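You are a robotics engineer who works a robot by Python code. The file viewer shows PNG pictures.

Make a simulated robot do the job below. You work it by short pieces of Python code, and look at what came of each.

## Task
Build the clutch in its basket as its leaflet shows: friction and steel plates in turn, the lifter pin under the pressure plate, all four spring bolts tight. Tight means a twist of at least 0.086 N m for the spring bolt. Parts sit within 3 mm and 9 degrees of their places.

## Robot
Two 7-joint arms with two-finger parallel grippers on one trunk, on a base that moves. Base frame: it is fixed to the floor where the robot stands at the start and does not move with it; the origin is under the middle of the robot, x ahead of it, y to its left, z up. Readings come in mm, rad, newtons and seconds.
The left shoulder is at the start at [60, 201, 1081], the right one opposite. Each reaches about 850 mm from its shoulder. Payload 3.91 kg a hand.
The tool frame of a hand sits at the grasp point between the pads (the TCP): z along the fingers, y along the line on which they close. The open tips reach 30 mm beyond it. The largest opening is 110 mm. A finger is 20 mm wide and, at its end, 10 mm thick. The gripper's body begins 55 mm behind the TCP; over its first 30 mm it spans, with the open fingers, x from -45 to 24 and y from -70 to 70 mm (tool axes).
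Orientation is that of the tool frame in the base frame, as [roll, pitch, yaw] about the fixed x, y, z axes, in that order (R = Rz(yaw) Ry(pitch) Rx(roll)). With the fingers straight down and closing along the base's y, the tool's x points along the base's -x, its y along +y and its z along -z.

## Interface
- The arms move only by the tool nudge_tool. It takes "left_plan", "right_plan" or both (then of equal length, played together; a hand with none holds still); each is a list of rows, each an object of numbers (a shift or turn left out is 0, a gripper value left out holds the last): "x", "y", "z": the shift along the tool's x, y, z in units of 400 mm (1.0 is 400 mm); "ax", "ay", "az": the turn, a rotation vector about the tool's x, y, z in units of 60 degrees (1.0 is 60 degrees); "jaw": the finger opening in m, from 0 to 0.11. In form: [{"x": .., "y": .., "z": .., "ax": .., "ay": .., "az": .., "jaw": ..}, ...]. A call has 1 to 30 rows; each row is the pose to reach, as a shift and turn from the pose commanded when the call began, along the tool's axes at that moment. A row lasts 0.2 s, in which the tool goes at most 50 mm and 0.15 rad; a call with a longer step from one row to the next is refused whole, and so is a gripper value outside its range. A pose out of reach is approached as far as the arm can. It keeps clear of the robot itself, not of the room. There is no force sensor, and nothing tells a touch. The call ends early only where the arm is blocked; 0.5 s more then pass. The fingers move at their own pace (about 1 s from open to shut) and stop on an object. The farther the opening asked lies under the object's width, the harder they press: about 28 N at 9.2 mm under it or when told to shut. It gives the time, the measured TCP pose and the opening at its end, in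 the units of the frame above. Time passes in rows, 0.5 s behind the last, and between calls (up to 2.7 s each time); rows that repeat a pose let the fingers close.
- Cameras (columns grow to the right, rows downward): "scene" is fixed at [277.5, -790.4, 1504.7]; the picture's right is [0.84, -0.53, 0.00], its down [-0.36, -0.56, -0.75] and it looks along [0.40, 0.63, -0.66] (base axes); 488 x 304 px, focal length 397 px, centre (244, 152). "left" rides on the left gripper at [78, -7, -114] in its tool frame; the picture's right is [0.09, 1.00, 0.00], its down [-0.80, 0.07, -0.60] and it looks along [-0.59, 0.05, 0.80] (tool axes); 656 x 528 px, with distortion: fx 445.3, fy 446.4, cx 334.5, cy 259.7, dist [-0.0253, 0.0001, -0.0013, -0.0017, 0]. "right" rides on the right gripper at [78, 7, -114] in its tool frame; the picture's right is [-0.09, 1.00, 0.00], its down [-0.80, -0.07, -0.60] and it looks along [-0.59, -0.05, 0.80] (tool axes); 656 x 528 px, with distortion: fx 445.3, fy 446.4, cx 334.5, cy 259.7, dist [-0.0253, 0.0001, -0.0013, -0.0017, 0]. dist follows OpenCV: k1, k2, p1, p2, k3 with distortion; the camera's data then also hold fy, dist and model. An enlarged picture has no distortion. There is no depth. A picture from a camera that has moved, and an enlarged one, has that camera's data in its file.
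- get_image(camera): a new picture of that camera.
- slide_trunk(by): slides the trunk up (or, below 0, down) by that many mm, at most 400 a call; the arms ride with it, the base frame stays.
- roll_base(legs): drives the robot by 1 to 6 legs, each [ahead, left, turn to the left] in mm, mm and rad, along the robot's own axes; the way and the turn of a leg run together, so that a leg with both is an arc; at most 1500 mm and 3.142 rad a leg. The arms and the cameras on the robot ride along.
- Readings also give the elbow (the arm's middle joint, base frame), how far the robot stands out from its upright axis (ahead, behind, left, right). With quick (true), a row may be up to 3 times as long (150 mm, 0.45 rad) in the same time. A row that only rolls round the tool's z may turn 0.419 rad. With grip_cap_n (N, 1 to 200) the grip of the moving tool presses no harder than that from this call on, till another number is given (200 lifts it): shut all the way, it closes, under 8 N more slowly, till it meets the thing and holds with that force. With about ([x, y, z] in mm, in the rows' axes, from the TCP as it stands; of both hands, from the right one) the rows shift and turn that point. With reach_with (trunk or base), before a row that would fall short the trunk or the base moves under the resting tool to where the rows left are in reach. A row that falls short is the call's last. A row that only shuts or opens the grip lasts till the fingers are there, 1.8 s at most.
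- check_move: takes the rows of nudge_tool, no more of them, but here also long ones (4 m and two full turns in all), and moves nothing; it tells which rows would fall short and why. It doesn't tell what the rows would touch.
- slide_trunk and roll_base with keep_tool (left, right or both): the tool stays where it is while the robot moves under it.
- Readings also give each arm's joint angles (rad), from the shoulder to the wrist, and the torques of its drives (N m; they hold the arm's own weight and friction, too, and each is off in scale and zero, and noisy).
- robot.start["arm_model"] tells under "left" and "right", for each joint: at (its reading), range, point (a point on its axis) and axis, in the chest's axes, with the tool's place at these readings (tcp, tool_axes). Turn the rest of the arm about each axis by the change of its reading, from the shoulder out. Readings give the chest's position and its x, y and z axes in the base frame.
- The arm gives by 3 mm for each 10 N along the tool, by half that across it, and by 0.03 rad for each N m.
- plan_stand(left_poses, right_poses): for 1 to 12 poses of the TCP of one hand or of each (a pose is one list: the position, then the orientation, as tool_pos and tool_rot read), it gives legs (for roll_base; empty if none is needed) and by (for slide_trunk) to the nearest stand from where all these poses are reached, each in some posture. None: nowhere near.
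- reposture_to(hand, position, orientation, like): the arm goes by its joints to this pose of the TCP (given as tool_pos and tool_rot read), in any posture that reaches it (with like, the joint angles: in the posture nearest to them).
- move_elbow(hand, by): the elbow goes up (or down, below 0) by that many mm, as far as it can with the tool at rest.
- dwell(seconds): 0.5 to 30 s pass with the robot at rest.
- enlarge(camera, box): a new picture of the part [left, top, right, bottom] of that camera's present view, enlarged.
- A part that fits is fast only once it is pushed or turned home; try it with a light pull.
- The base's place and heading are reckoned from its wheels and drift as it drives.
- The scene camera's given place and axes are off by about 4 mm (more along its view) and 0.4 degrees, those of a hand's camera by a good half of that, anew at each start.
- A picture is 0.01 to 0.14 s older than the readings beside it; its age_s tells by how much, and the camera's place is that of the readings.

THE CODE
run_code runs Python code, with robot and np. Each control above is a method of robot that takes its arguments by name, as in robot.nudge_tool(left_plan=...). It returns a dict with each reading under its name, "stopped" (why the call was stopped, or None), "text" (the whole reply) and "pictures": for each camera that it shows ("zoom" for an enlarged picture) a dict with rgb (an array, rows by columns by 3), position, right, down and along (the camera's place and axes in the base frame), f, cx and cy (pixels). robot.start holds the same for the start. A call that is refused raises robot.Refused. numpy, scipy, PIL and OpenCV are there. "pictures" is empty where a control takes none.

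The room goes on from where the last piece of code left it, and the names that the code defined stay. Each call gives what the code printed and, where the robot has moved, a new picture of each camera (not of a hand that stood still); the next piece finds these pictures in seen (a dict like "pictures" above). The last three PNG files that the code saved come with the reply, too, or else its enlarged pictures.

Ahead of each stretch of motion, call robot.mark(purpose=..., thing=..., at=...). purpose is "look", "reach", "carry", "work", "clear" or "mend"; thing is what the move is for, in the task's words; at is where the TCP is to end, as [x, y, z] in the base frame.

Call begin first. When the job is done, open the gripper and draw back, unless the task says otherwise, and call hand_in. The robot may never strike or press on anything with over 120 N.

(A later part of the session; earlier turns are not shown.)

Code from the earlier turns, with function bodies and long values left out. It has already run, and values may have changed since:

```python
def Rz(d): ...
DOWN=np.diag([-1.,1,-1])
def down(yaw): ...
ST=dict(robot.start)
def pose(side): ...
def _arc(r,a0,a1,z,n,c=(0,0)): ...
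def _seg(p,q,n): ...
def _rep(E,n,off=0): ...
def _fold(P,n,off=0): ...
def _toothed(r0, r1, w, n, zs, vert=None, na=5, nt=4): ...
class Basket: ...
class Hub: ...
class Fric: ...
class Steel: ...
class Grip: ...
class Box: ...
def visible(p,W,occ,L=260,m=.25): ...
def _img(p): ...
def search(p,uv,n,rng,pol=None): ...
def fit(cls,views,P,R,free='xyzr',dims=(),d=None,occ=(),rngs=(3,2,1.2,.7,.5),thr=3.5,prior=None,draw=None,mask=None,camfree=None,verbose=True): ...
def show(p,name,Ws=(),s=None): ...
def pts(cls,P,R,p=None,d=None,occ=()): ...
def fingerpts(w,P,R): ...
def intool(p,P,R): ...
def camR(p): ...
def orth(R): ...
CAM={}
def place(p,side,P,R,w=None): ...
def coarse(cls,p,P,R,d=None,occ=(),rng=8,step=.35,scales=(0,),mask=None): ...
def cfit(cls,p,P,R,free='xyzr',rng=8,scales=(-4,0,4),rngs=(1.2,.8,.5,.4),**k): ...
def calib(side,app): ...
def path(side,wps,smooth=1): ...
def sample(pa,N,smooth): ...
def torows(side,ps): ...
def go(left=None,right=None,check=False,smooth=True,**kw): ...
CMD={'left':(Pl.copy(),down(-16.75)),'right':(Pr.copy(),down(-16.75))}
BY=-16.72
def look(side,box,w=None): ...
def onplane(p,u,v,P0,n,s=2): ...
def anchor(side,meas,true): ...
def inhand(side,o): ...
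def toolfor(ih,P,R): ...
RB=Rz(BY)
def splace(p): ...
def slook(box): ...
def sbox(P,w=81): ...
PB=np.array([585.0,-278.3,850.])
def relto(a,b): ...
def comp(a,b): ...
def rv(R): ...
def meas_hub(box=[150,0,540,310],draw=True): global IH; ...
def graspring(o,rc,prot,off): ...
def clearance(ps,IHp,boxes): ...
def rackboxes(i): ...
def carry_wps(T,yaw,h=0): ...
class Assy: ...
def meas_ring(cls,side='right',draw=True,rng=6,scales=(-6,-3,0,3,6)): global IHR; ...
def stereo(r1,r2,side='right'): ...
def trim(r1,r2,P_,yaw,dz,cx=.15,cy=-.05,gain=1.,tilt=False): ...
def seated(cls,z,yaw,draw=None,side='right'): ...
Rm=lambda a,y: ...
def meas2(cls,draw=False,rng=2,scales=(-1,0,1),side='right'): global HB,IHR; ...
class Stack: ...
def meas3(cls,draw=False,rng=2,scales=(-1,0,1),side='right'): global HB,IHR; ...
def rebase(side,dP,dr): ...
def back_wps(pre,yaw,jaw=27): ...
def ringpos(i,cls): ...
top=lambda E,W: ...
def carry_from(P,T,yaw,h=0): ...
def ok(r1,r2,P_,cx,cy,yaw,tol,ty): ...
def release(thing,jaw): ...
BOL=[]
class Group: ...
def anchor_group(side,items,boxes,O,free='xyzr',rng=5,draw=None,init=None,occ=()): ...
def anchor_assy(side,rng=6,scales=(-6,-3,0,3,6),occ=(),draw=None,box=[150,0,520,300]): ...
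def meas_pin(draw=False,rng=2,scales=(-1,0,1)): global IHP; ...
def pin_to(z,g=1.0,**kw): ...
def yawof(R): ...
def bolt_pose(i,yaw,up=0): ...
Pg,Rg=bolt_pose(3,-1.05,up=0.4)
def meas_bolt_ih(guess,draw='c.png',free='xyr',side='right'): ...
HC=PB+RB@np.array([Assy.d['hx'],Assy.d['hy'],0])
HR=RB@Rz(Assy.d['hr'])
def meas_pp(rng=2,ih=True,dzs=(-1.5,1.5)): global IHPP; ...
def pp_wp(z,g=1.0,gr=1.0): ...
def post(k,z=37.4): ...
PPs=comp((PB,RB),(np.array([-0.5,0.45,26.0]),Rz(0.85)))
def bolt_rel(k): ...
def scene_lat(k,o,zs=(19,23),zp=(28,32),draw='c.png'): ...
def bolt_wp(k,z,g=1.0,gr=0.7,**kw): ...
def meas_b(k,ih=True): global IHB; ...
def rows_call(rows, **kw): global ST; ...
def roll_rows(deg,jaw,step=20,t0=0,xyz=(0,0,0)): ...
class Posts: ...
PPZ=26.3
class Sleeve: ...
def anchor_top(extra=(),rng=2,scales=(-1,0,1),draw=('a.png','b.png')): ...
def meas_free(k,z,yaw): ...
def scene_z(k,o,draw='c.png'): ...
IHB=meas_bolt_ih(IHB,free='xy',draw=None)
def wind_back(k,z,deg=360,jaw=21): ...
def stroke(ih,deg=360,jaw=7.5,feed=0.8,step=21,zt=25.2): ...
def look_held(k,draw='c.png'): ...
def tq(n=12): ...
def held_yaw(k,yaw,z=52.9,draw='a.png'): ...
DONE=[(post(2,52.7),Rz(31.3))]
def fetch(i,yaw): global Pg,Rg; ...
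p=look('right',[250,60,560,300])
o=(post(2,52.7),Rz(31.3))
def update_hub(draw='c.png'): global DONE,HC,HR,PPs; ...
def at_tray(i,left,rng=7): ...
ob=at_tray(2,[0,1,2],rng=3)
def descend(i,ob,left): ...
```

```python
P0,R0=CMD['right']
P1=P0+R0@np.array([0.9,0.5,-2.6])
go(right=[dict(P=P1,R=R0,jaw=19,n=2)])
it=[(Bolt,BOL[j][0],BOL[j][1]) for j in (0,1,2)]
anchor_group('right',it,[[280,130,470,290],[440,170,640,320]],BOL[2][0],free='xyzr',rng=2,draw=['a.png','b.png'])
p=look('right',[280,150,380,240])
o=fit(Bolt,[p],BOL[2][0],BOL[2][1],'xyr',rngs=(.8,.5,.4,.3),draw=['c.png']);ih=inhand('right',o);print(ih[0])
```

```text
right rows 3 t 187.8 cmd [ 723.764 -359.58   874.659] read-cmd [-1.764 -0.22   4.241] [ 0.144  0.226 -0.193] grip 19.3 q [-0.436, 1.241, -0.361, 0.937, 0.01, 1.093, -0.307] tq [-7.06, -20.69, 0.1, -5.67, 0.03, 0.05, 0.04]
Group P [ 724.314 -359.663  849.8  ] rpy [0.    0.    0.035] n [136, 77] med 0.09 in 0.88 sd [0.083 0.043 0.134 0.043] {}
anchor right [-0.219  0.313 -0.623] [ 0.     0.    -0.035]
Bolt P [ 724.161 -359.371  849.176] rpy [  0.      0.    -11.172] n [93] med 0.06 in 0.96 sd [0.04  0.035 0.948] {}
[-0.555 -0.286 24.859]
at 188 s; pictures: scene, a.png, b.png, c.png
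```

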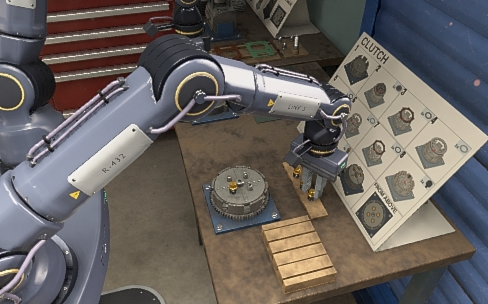

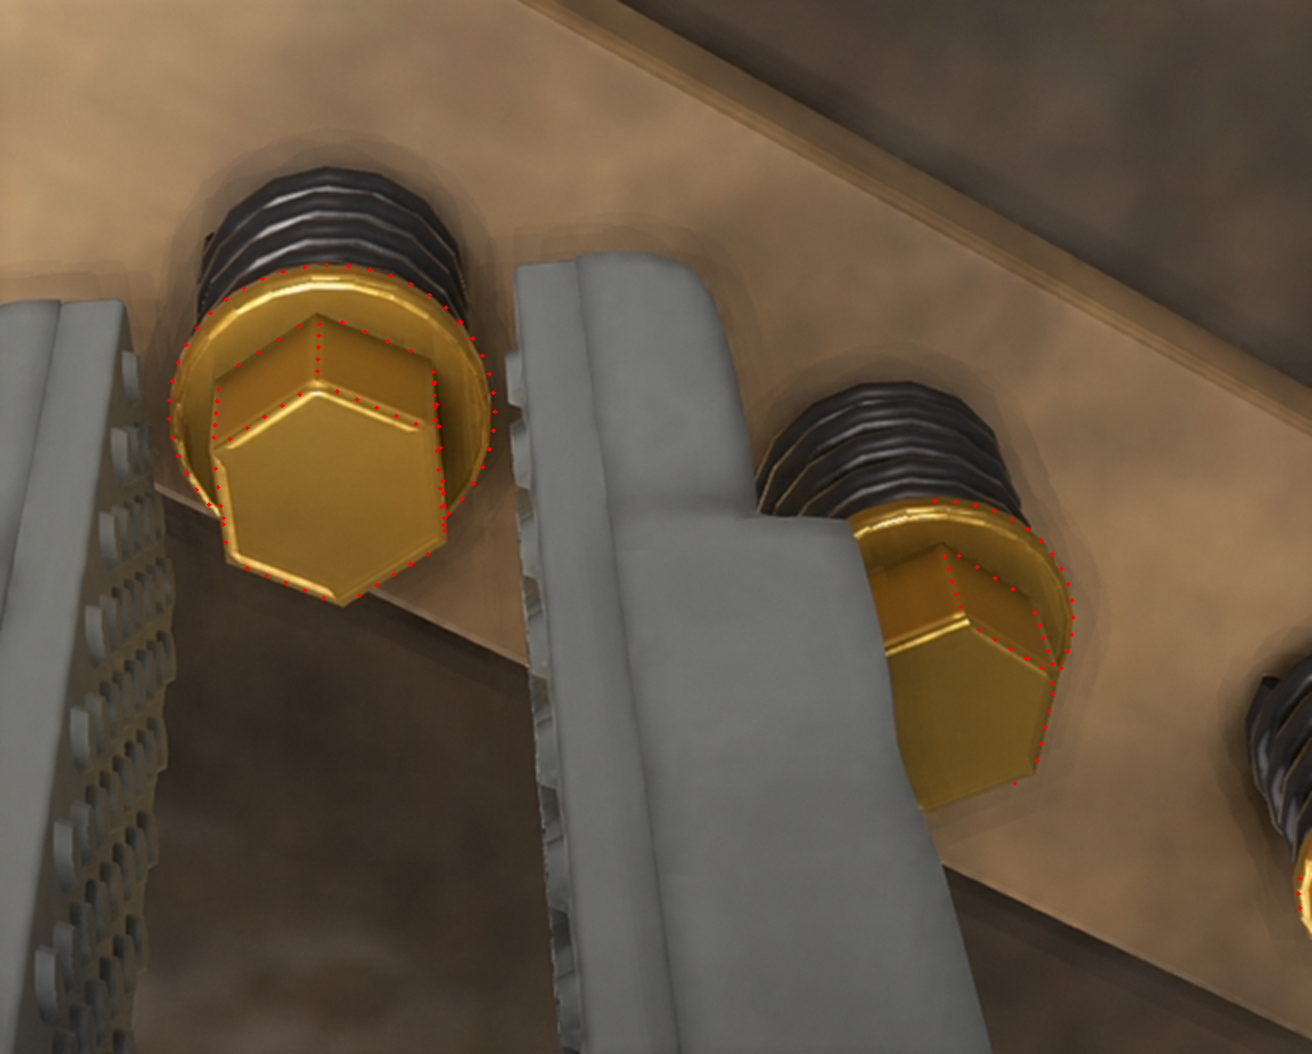

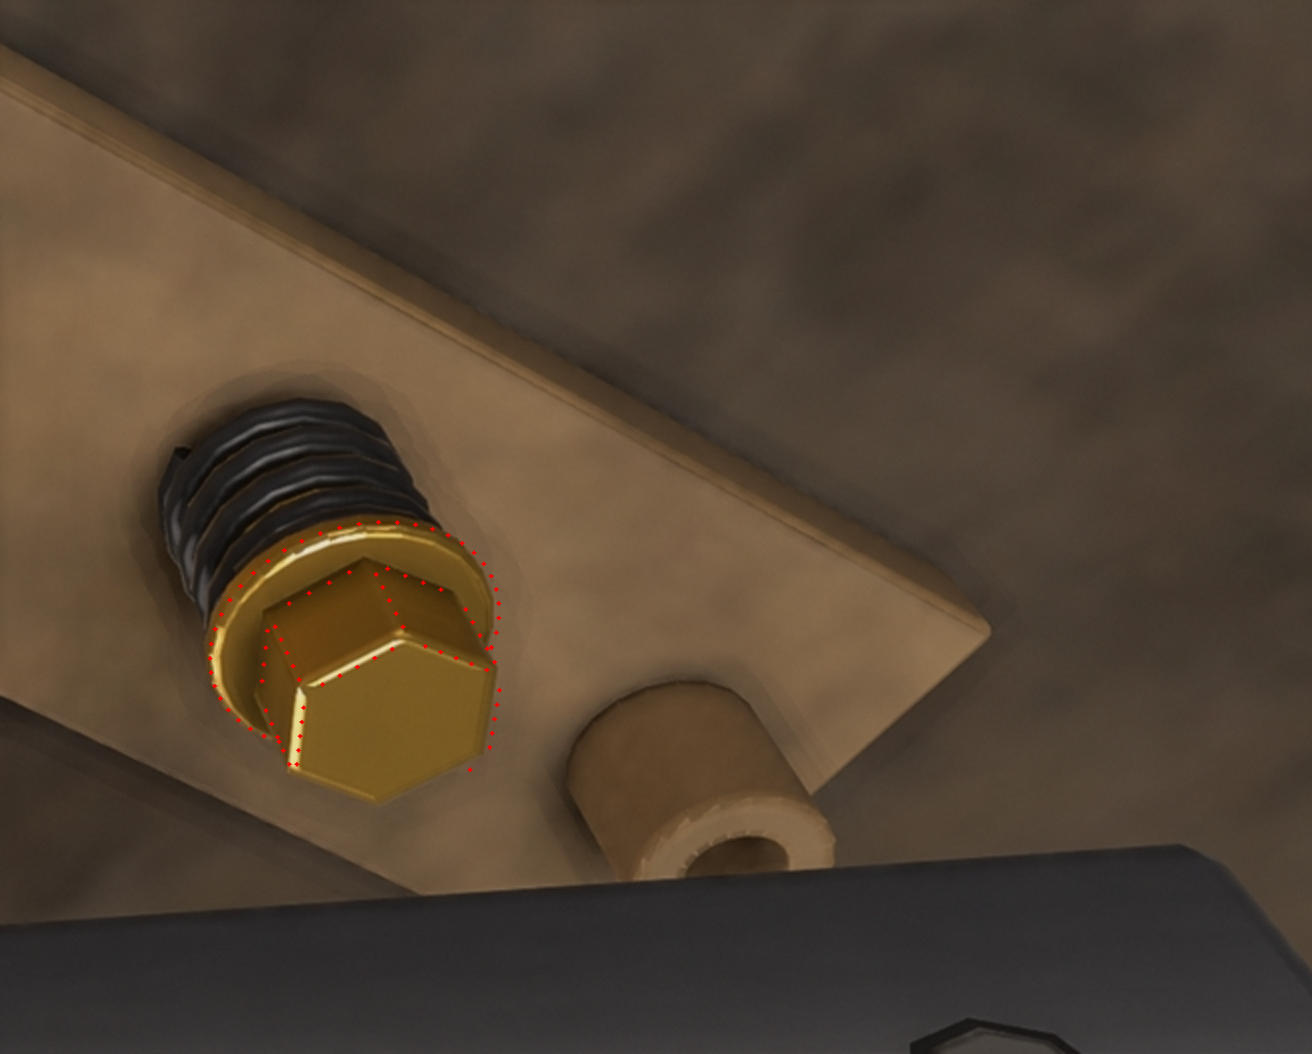

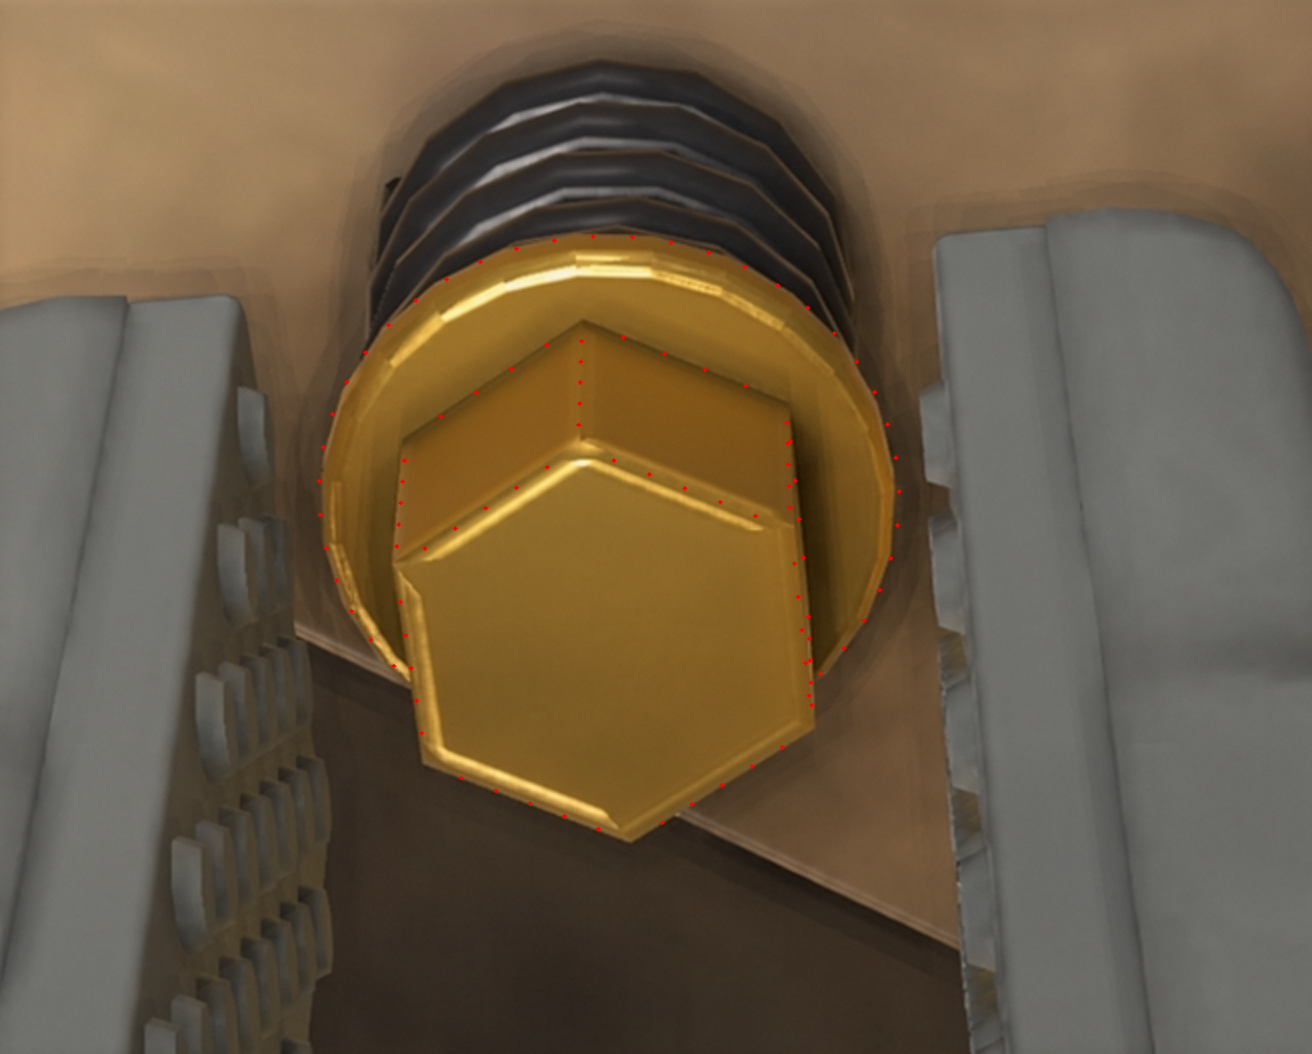

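```python
def grip_bolt(ih):
    global IHB
    rows_call([(0,0,0,0,4)])
    IHB=meas_bolt_ih((np.array([ih[0][0],0,ih[0][2]]),DOWN.T@Rz(-30)),free='xy')
def carry(k,Y0=195.,zmid=950):
    global IHB
    Rb=down(Y0);Pb=post(k,72.)-Rb@IHB[0];P1,R1=CMD['right'];y1=yawof(R1@DOWN.T)
    def W(f,fy,z,**kw): Q=P1*(1-f)+Pb*f;Q[2]=z;return dict(P=Q,R=down(y1+(Y0-y1)*fy),w=.146,**kw)
    wr=[dict(P=P1+[0,0,12],R=R1,v=12),W(0.04,.1,915),W(.25,.3,zmid),W(.6,.58,zmid+6),W(.95,.88,zmid+2),dict(P=Pb,R=Rb,w=.146)]
    robot.mark(purpose='carry',thing='spring bolt',at=[float(v) for v in Pb])
    go(right=wr)
    print({k_:v for k_,v in ST.items() if 'allow' in k_ and 'right' in k_})
def meas_b(k,ih=True,rng=2):
    global IHB
    if ih: IHB=meas_bolt_ih(IHB,free='xy',draw=None)
    o=comp(CMD['right'],IHB);anchor_top([o],rng=rng);return bolt_rel(k)
grip_bolt(ih)
assert 10<ST['right_grip_width']<12.2
carry(0)
e,o=meas_b(0,rng=4)
ps=slook(sbox(post(0,45),w=48));show(ps,'c.png',[pts(Bolt,o[0],o[1],ps)])
```

```text
t 188.6 stopped None pos [721.6, -359.7, 879.3] rot err [ 0.109  0.335 -0.159] grip 11.0 q [-0.436, 1.241, -0.361, 0.937, 0.01, 1.094, -0.305] tq [-7.13, -19.97, 0.0, -6.22, 0.01, 0.11, 0.08]
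Bolt P [ 724.182 -359.036  849.176] rpy [  0.      0.    -12.275] n [33] med 0.03 in 0.97 sd [0.048 0.081] {}
bolt in hand [-0.677  0.027 24.859] [  0.   0. -30.]
right rows 24 t 193.8 cmd [ 608.804 -265.918  946.859] read-cmd [-2.304 -1.082  5.041] [-0.217  0.239 -0.16 ] grip 11.0 q [-0.332, 0.901, 0.295, 1.477, -0.611, 1.075, -2.775] tq [-4.97, -15.84, 3.82, -5.13, -0.02, 0.08, 0.01]
{"right joints allow a turn about the tool's z of": [6.283, -0.349]}
Bolt P [ 608.188 -266.09   922.   ] rpy [  0.   0. 165.] n [32] med 0.03 in 1.00 sd [0.044 0.082] {}
bolt in hand [-0.639  0.007 24.859] [  0.   0. -30.]
PP P [ 584.919 -279.048  873.746] rpy [  0.304  -0.236 -17.099] n [87] med 0.03 in 0.97 sd [0.056 0.037 0.14  0.122 0.114 0.178] {}
Posts P [ 584.863 -278.692  847.447] rpy [  0.305  -0.235 -17.158] n [16] med 0.04 in 1.00 sd [0.51  0.282 1.105] {}
PP rel posts [ 0.266 -0.184 26.3  ] 0.059416664519860225
anchor right [0.809 0.785 2.37 ] [-0.221  0.315 -0.22 ]
bolt: top z 74.37, offset at the post (hand yaw axes) [-0.724 -0.467] tilt [-0.22   0.315]
at 194 s; pictures: scene, right, a.png, b.png, c.png
```

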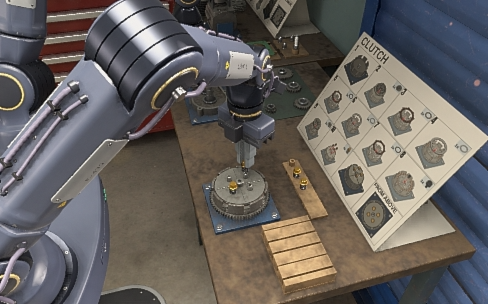

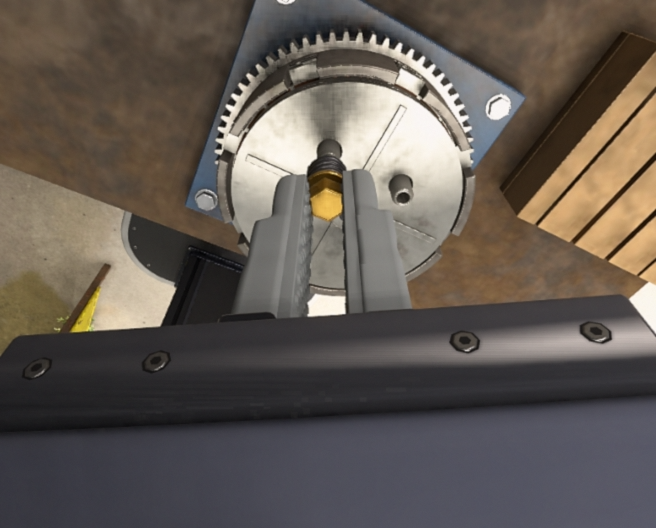

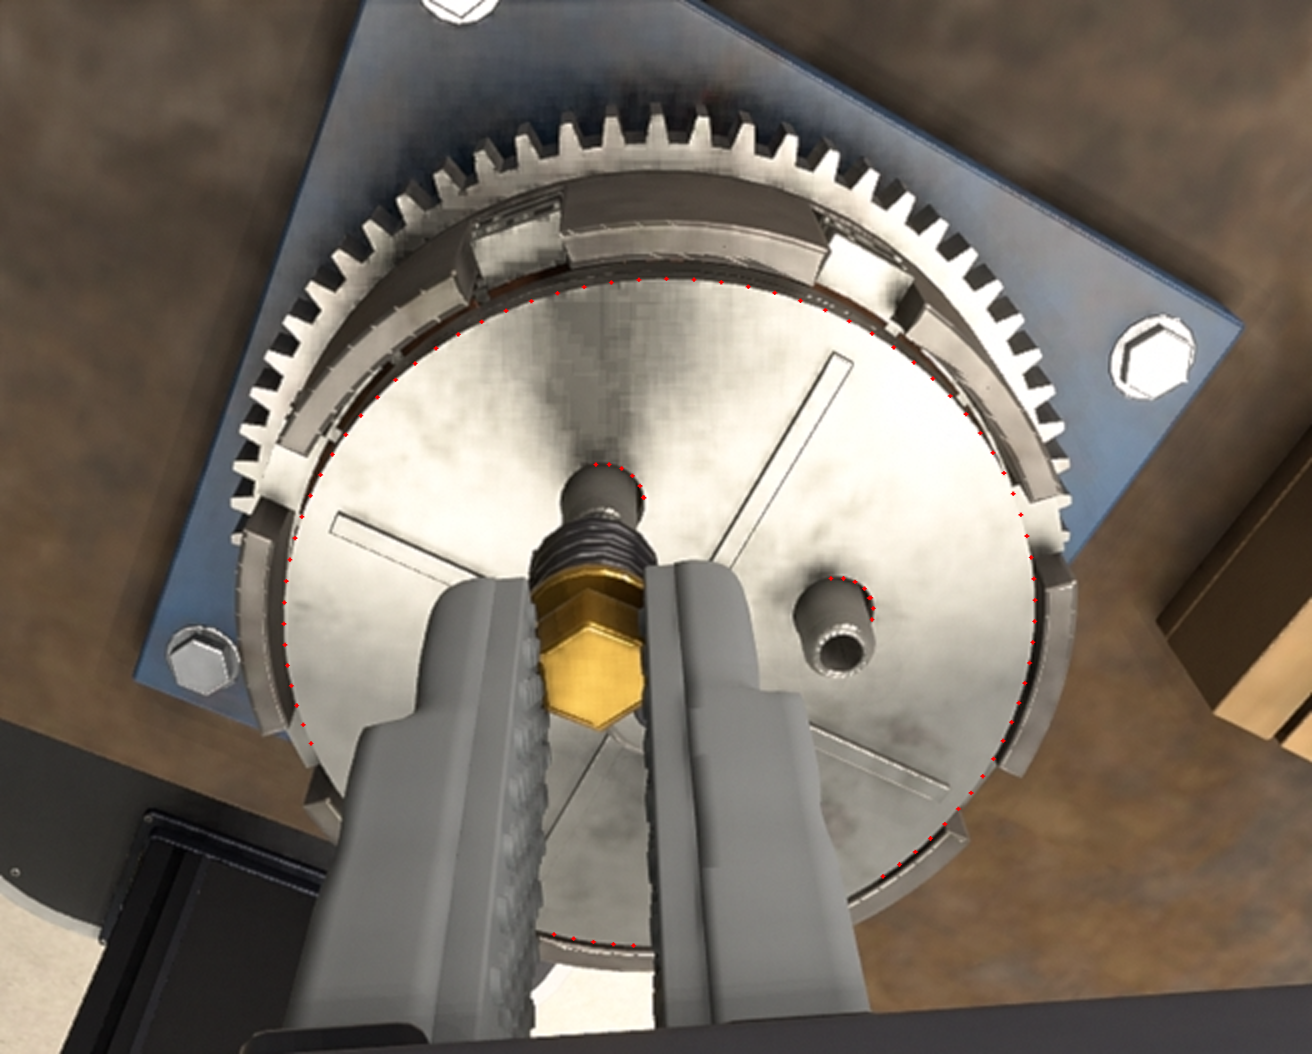

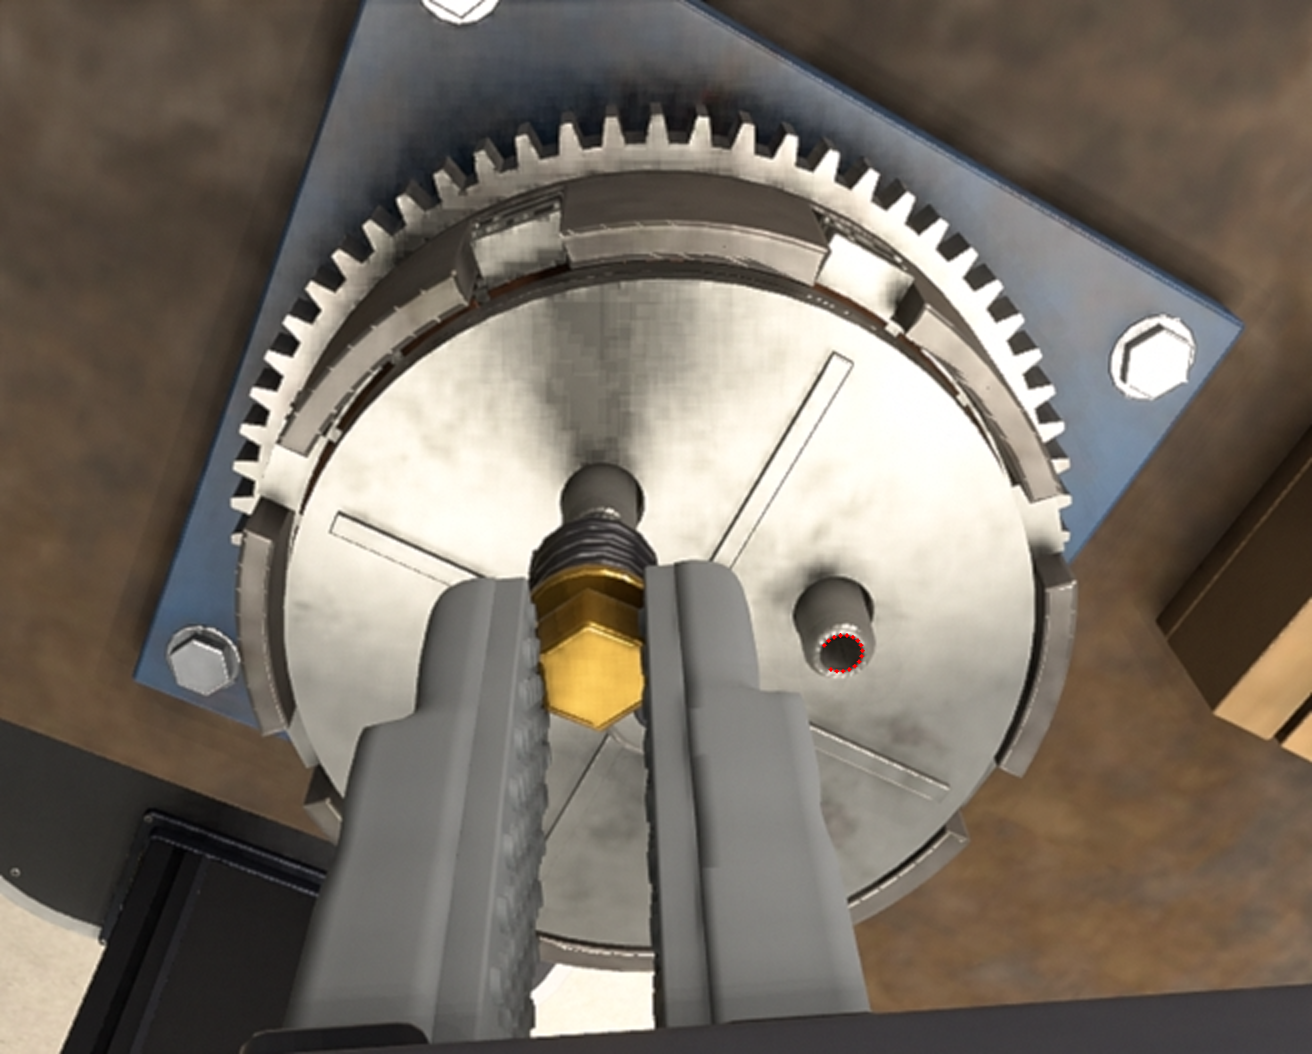

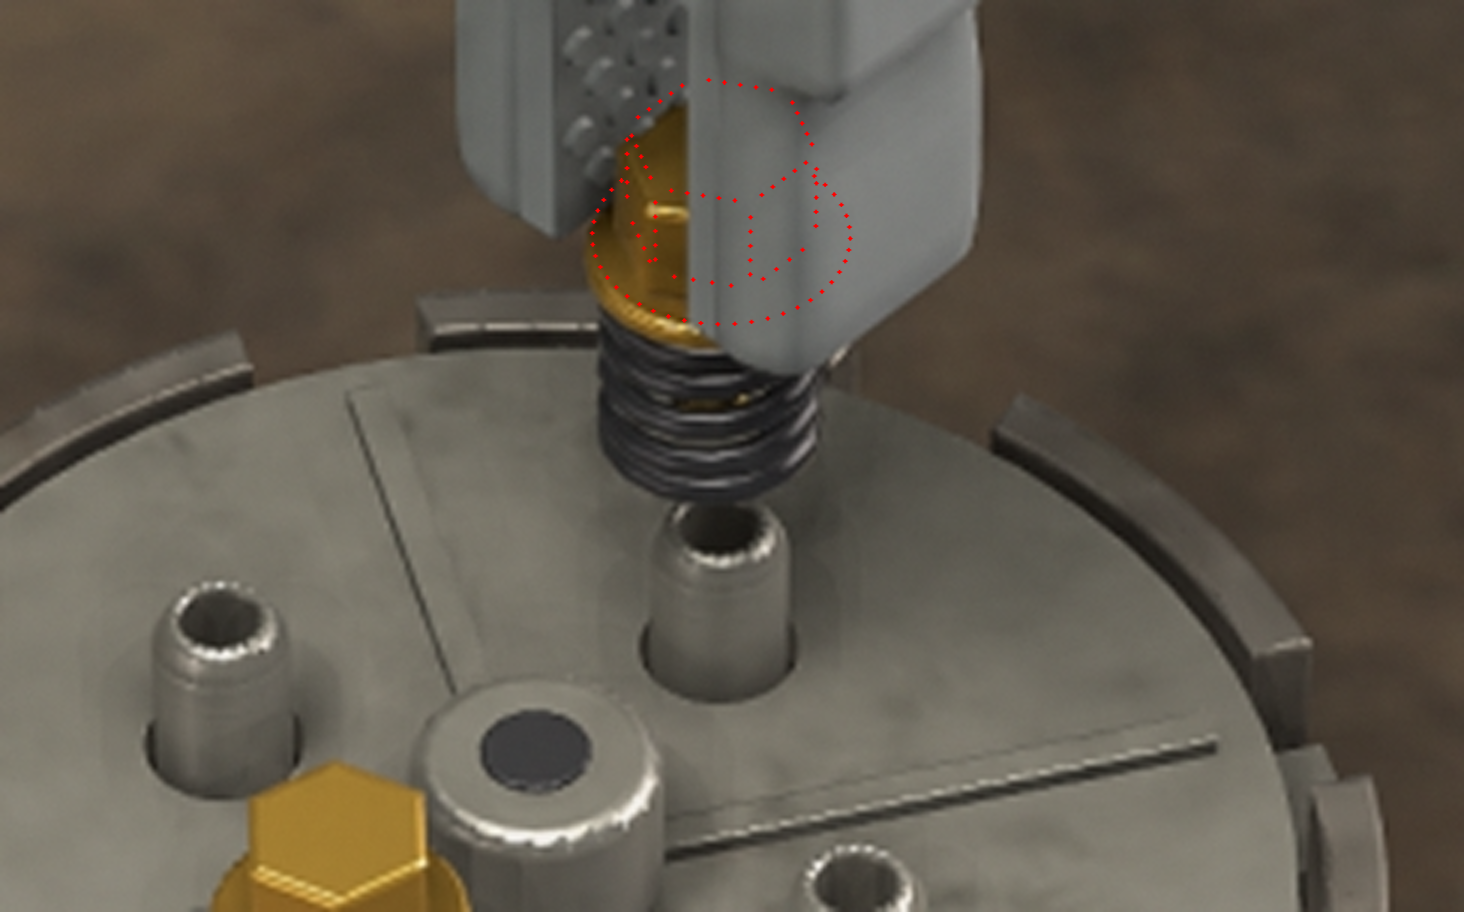

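```python
class PostSil:
    "outline of one post as seen from a given point (set in d), for sideways alignment"
    d=dict(r=5.,eye=np.zeros(3),z0=26.5,z1=34.)
    @staticmethod
    def edges(d):
        e=d['eye'][:2];L=np.linalg.norm(e);a0=np.arctan2(e[1],e[0]);da=np.arccos(d['r']/L)
        return np.array([[d['r']*np.cos(a0+s*da),d['r']*np.sin(a0+s*da),z,0,0,1] for s in(-1,1) for z in np.linspace(d['z0'],d['z1'],12)])
    @staticmethod
    def inside(d,P,m): return np.zeros(P.shape[:-1],bool)
def fuse(k,draw=('a.png','c.png')):
    o=comp(CMD['right'],IHB);P,R=CMD['right']
    ps=slook(sbox(post(k,50),w=48));occ=[(Grip,dict(w=ST['right_grip_width']),P,R)]
    s=cfit(Bolt,ps,o[0],o[1],'xy',rng=3,scales=(0,),rngs=(.8,.5,.4,.3),draw=[draw[1]])
    pos=P+R@CAM['right'][0];u=(o[0]-pos)/np.linalg.norm(o[0]-pos);v=s[0]-ps['position'];v/=np.linalg.norm(v)
    SH=np.array([0.128,0.084,0])
    t=np.linalg.lstsq(np.c_[u,-v],s[0]-SH-o[0],rcond=None)[0];A=o[0]+t[0]*u;B=s[0]-SH+t[1]*v
    print('along hand ray %.2f'%t[0],'miss',B-A);rebase('right',(A+B)/2-o[0],[0,0,0])
    p=look('right',[280,120,380,210]);o=comp(CMD['right'],IHB)
    E=PostSil.edges(dict(PostSil.d,eye=p['position']-post(k,0)))[:,:3]+post(k,0)
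    ring=np.array([post(k)+3.9*np.array([np.cos(t),np.sin(t),0]) for t in np.linspace(0,6.28,30)])
    show(p,draw[0],[E,ring]);return bolt_rel(k)
e,o=fuse(0)
```

```text
Bolt P [ 607.697 -266.039  923.214] rpy [  0.295  -0.247 164.78 ] n [43] med 0.11 in 0.91 sd [0.067 0.077] {}
along hand ray 2.00 miss [ 0.04  -0.047 -0.019]
bolt: top z 72.64, offset at the post (hand yaw axes) [ 0.259 -0.55 ] tilt [-0.22   0.315]
at 194 s; pictures: c.png, a.png
```

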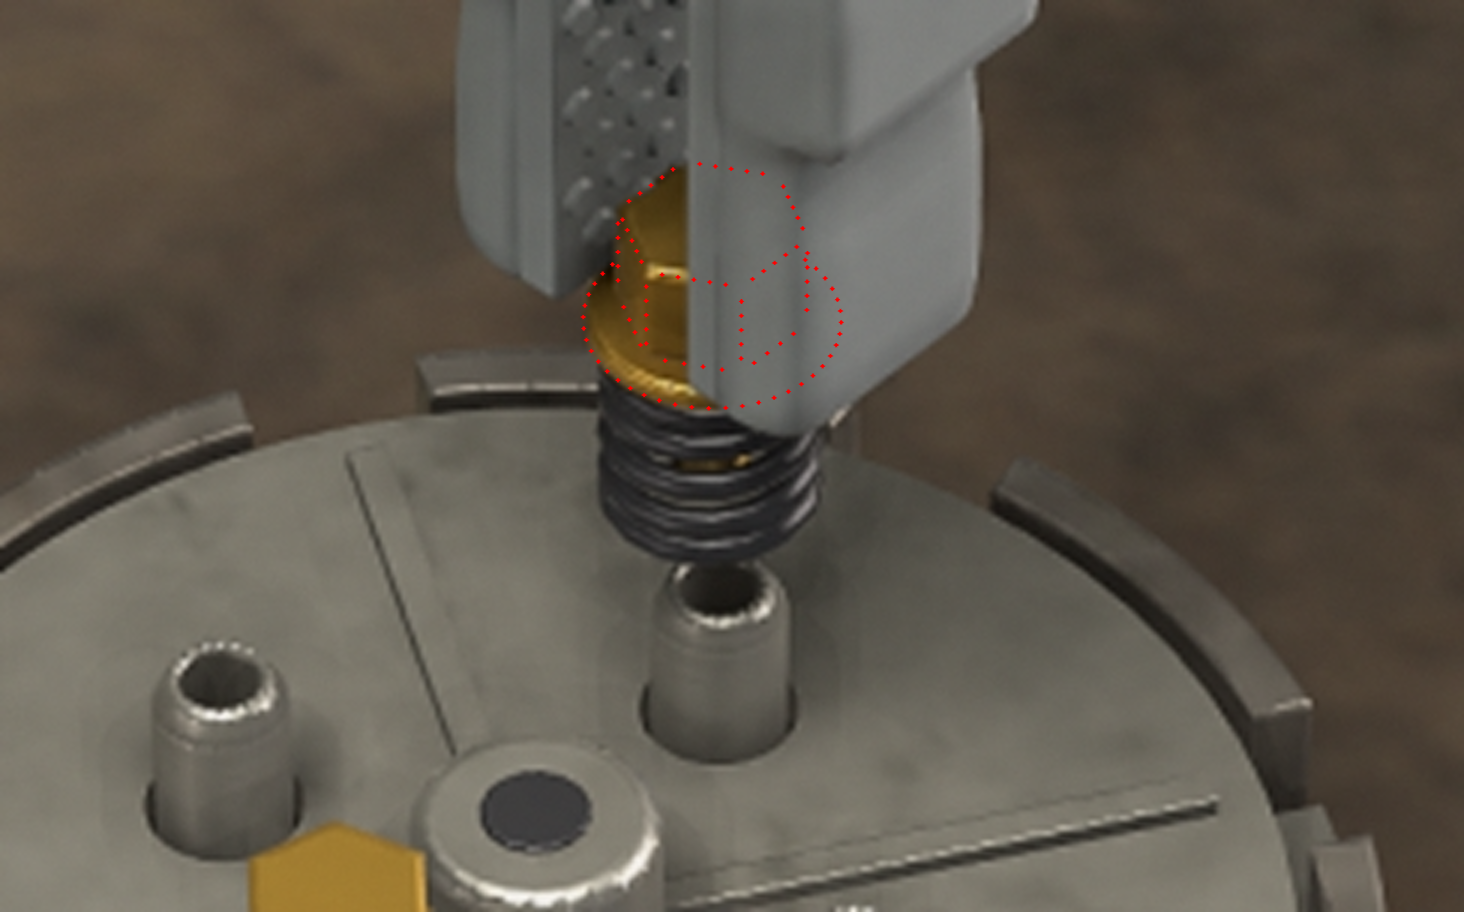

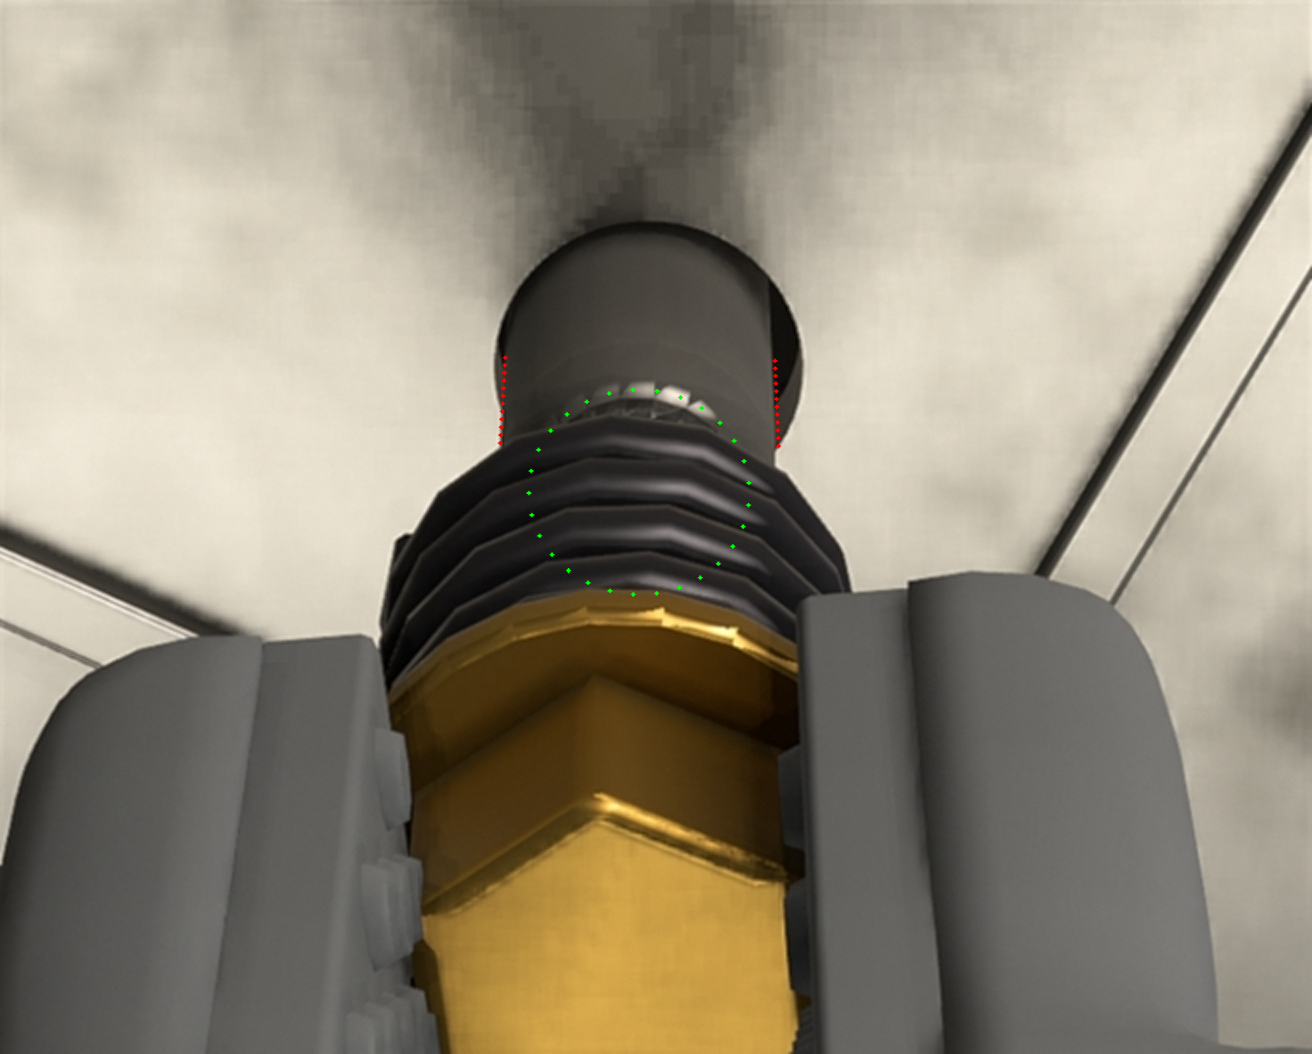

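```python
go(right=[bolt_wp(0,67,.8,.5,n=2),bolt_wp(0,61,.8,.5,n=2)])
e,o=meas_b(0);e,o=fuse(0)
```

```text
right rows 5 t 195.0 cmd [ 608.824 -265.766  935.857] read-cmd [-1.124 -0.934  4.843] [ 0.435 -0.132 -0.056] grip 11.0 q [-0.335, 0.915, 0.269, 1.487, -0.604, 1.033, -2.78] tq [-5.23, -16.22, 3.27, -4.55, -0.04, -0.09, 0.06]
Bolt P [ 608.147 -265.977  911.   ] rpy [  0.148  -0.123 164.78 ] n [34] med 0.03 in 1.00 sd [0.043 0.079] {}
bolt in hand [-0.63   0.002 24.859] [ -0.   0. -30.]
PP P [ 583.936 -279.002  875.218] rpy [ -0.427   0.05  -16.799] n [94] med 0.04 in 0.99 sd [0.051 0.034 0.131 0.114 0.172 0.616] {}
Posts P [ 583.534 -279.065  848.918] rpy [ -0.427   0.048 -17.002] n [14] med 0.04 in 1.00 sd [0.538 0.295 1.158] {}
PP rel posts [ 0.343 -0.018 26.3  ] 0.20262689400865336
anchor right [1.365 0.105 1.246] [ 0.394 -0.172 -0.376]
bolt: top z 62.24, offset at the post (hand yaw axes) [-1.522 -0.158] tilt [ 0.284 -0.015]
Bolt P [ 608.615 -265.914  911.607] rpy [ -0.278  -0.062 164.405] n [43] med 0.11 in 0.87 sd [0.07 0.11] {}
along hand ray 1.36 miss [-0.166  0.196  0.08 ]
bolt: top z 61.10, offset at the post (hand yaw axes) [-0.796 -0.358] tilt [ 0.284 -0.015]
at 195 s; pictures: scene, right, b.png, c.png, a.png
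```

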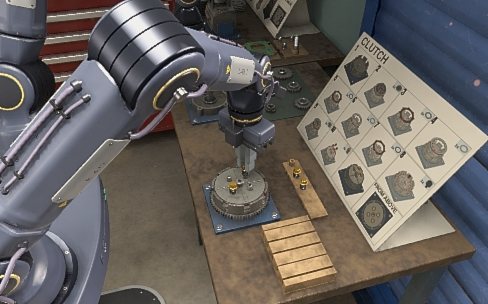

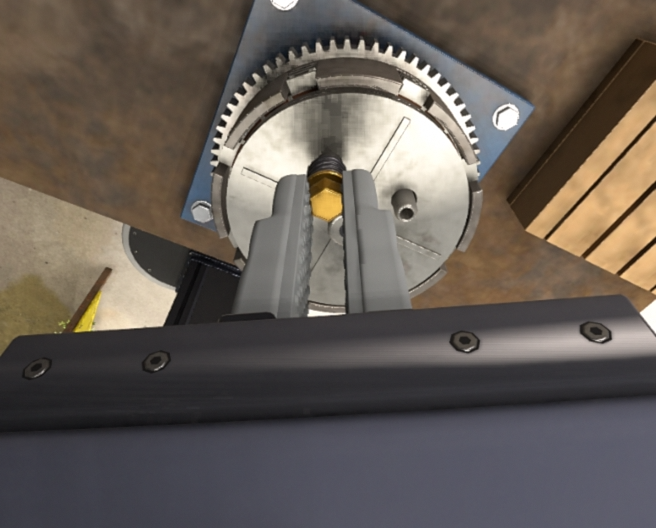

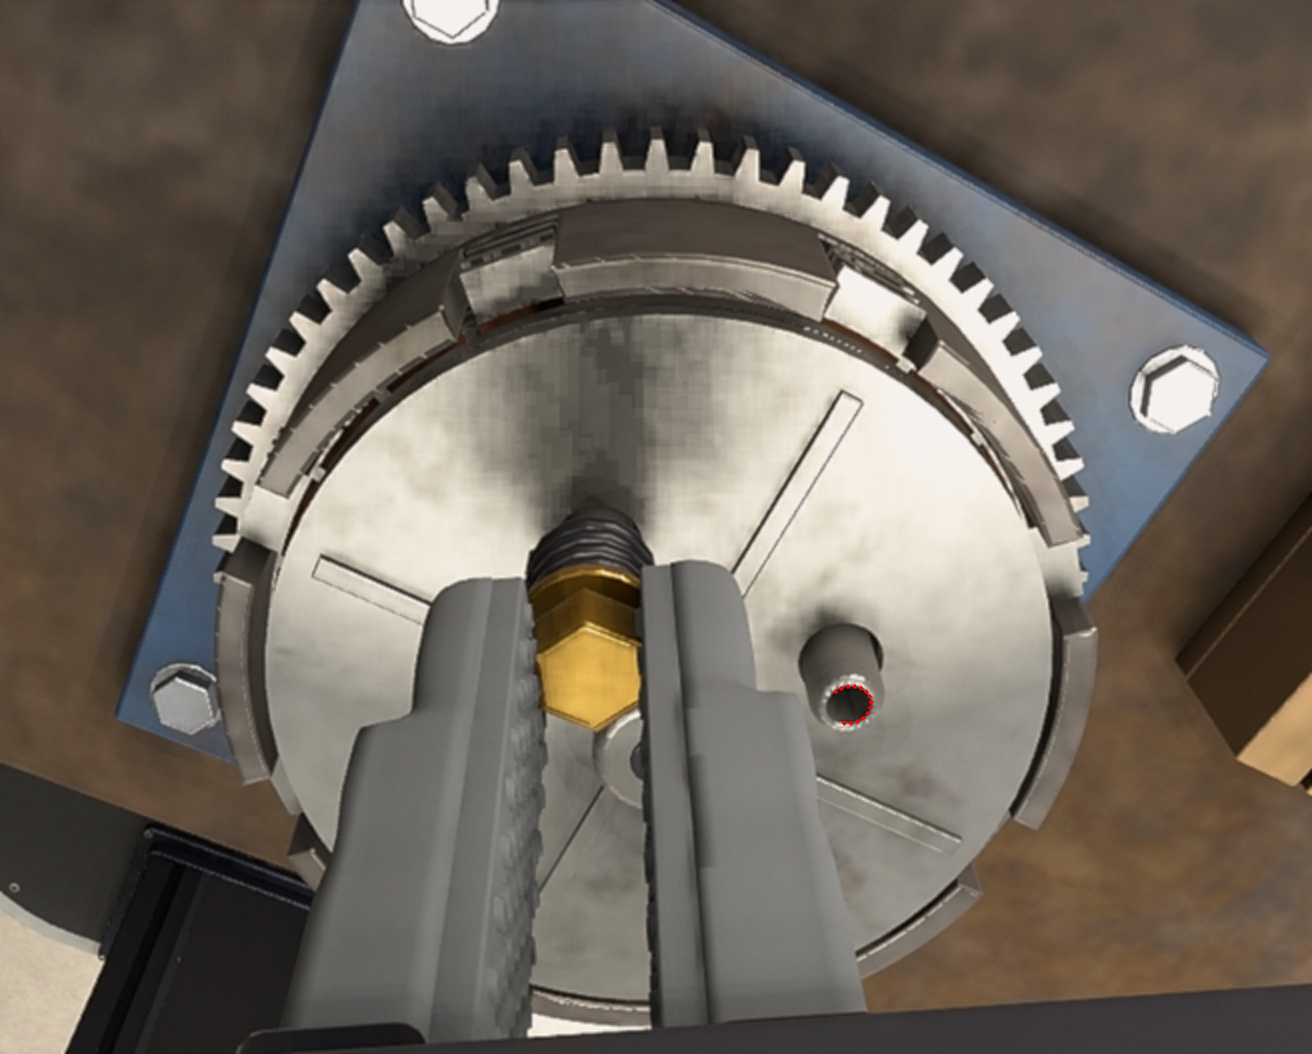

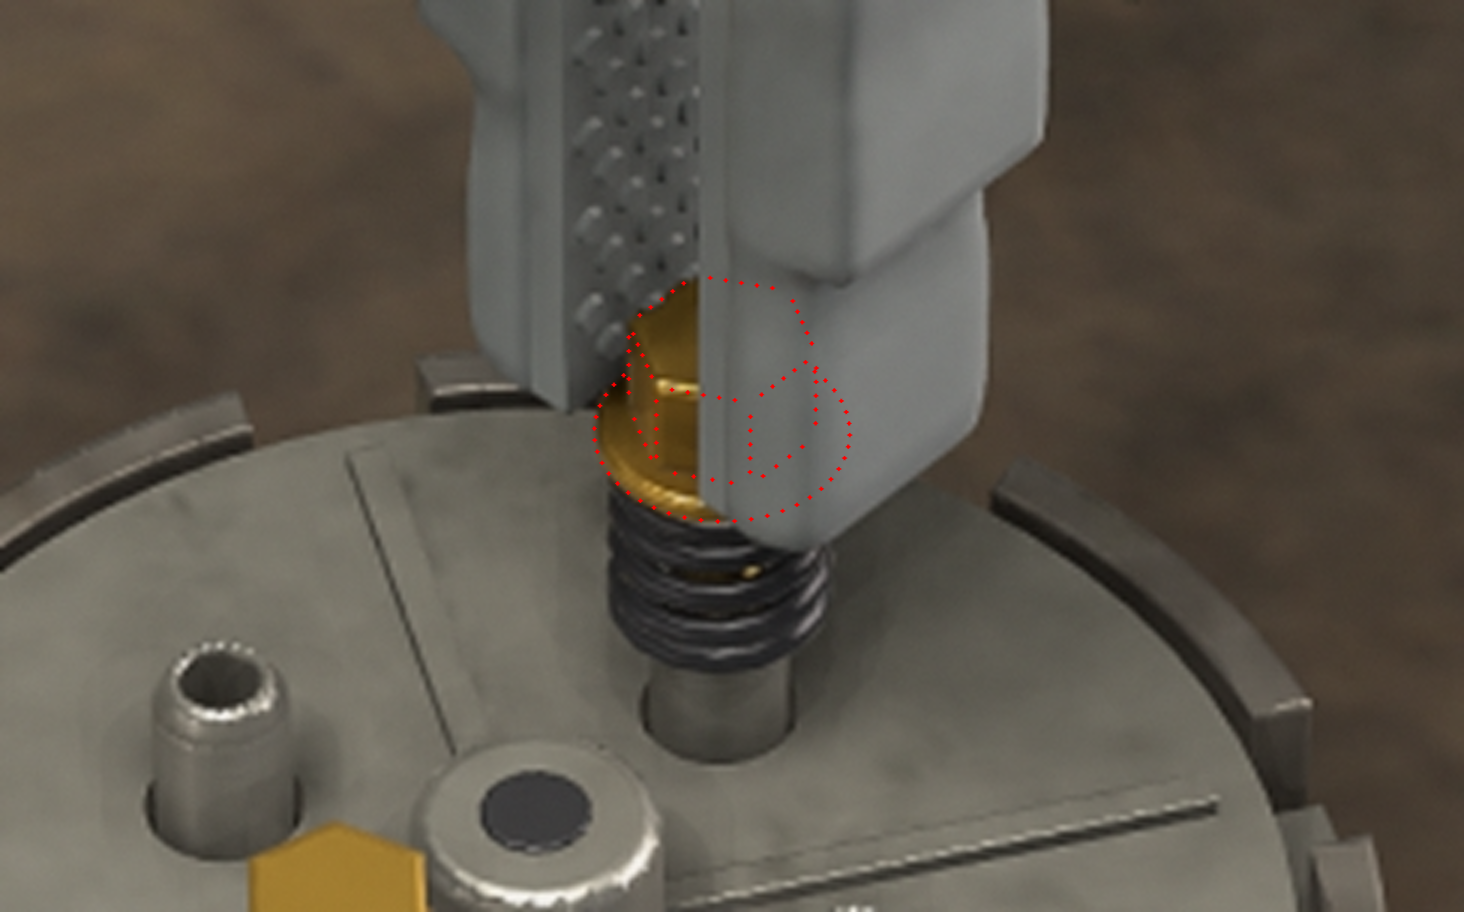

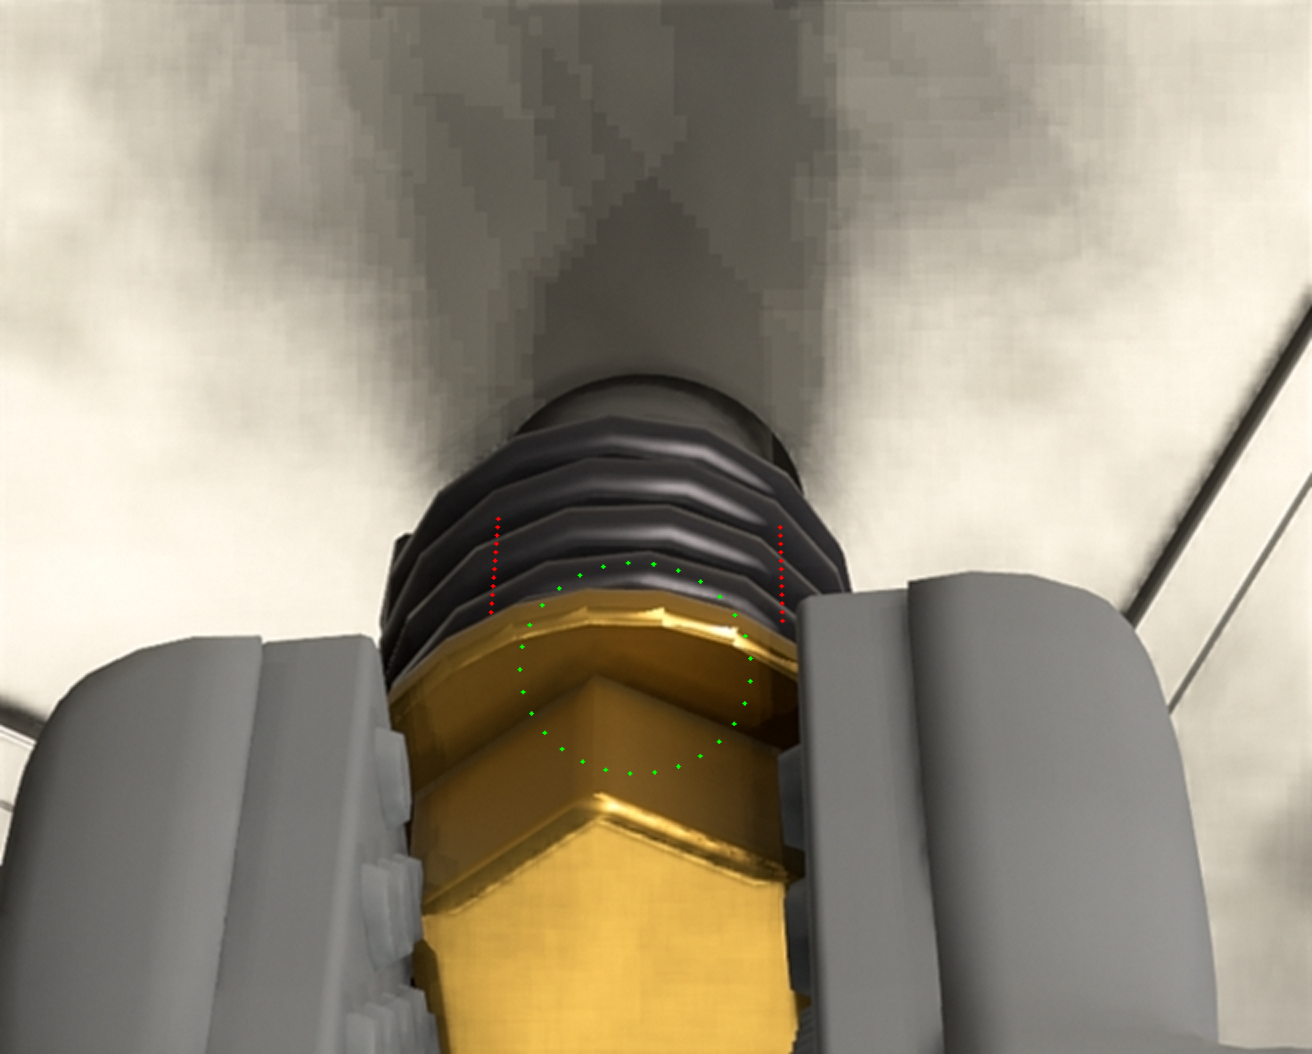

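```python
go(right=[bolt_wp(0,58.5,.65,0,n=1),bolt_wp(0,54.3,.65,0,n=2)])
e,o=meas_b(0);e,o=fuse(0)
```

```text
right rows 4 t 196.1 cmd [ 608.993 -266.002  929.16 ] read-cmd [-2.593 -1.198  6.54 ] [0.026 0.095 0.32 ] grip 11.0 q [-0.333, 0.923, 0.267, 1.487, -0.607, 1.026, -2.78] tq [-4.1, -14.33, 2.54, -4.77, -0.3, -0.16, 0.0]
Bolt P [ 608.395 -266.026  904.3  ] rpy [ -0.278  -0.062 164.405] n [31] med 0.04 in 1.00 sd [0.047 0.091] {}
bolt in hand [-0.622 -0.008 24.859] [ -0.  -0. -30.]
PP P [ 584.991 -278.504  874.211] rpy [ -0.641  -0.529 -15.392] n [80] med 0.06 in 0.83 sd [0.08  0.039 0.152 0.165 0.256 0.389] {}
Posts P [ 584.861 -278.528  847.914] rpy [ -0.64   -0.53  -15.478] n [14] med 0.03 in 1.00 sd [0.517 0.3   1.133] {}
PP rel posts [ 0.362 -0.236 26.294] 0.08578730181194431
anchor right [ 1.062 -1.565  2.1  ] [ 0.764  0.327 -1.896]
bolt: top z 56.41, offset at the post (hand yaw axes) [-0.872  0.925] tilt [1.053 0.29 ]
Bolt P [ 608.291 -266.624  906.557] rpy [ -0.917  -0.593 162.513] n [46] med 0.09 in 0.81 sd [0.071 0.075] {}
along hand ray 0.61 miss [-0.675  0.833  0.356]
bolt: top z 56.06, offset at the post (hand yaw axes) [-0.334  0.4  ] tilt [1.053 0.29 ]
at 196 s; pictures: scene, right, b.png, c.png, a.png
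```

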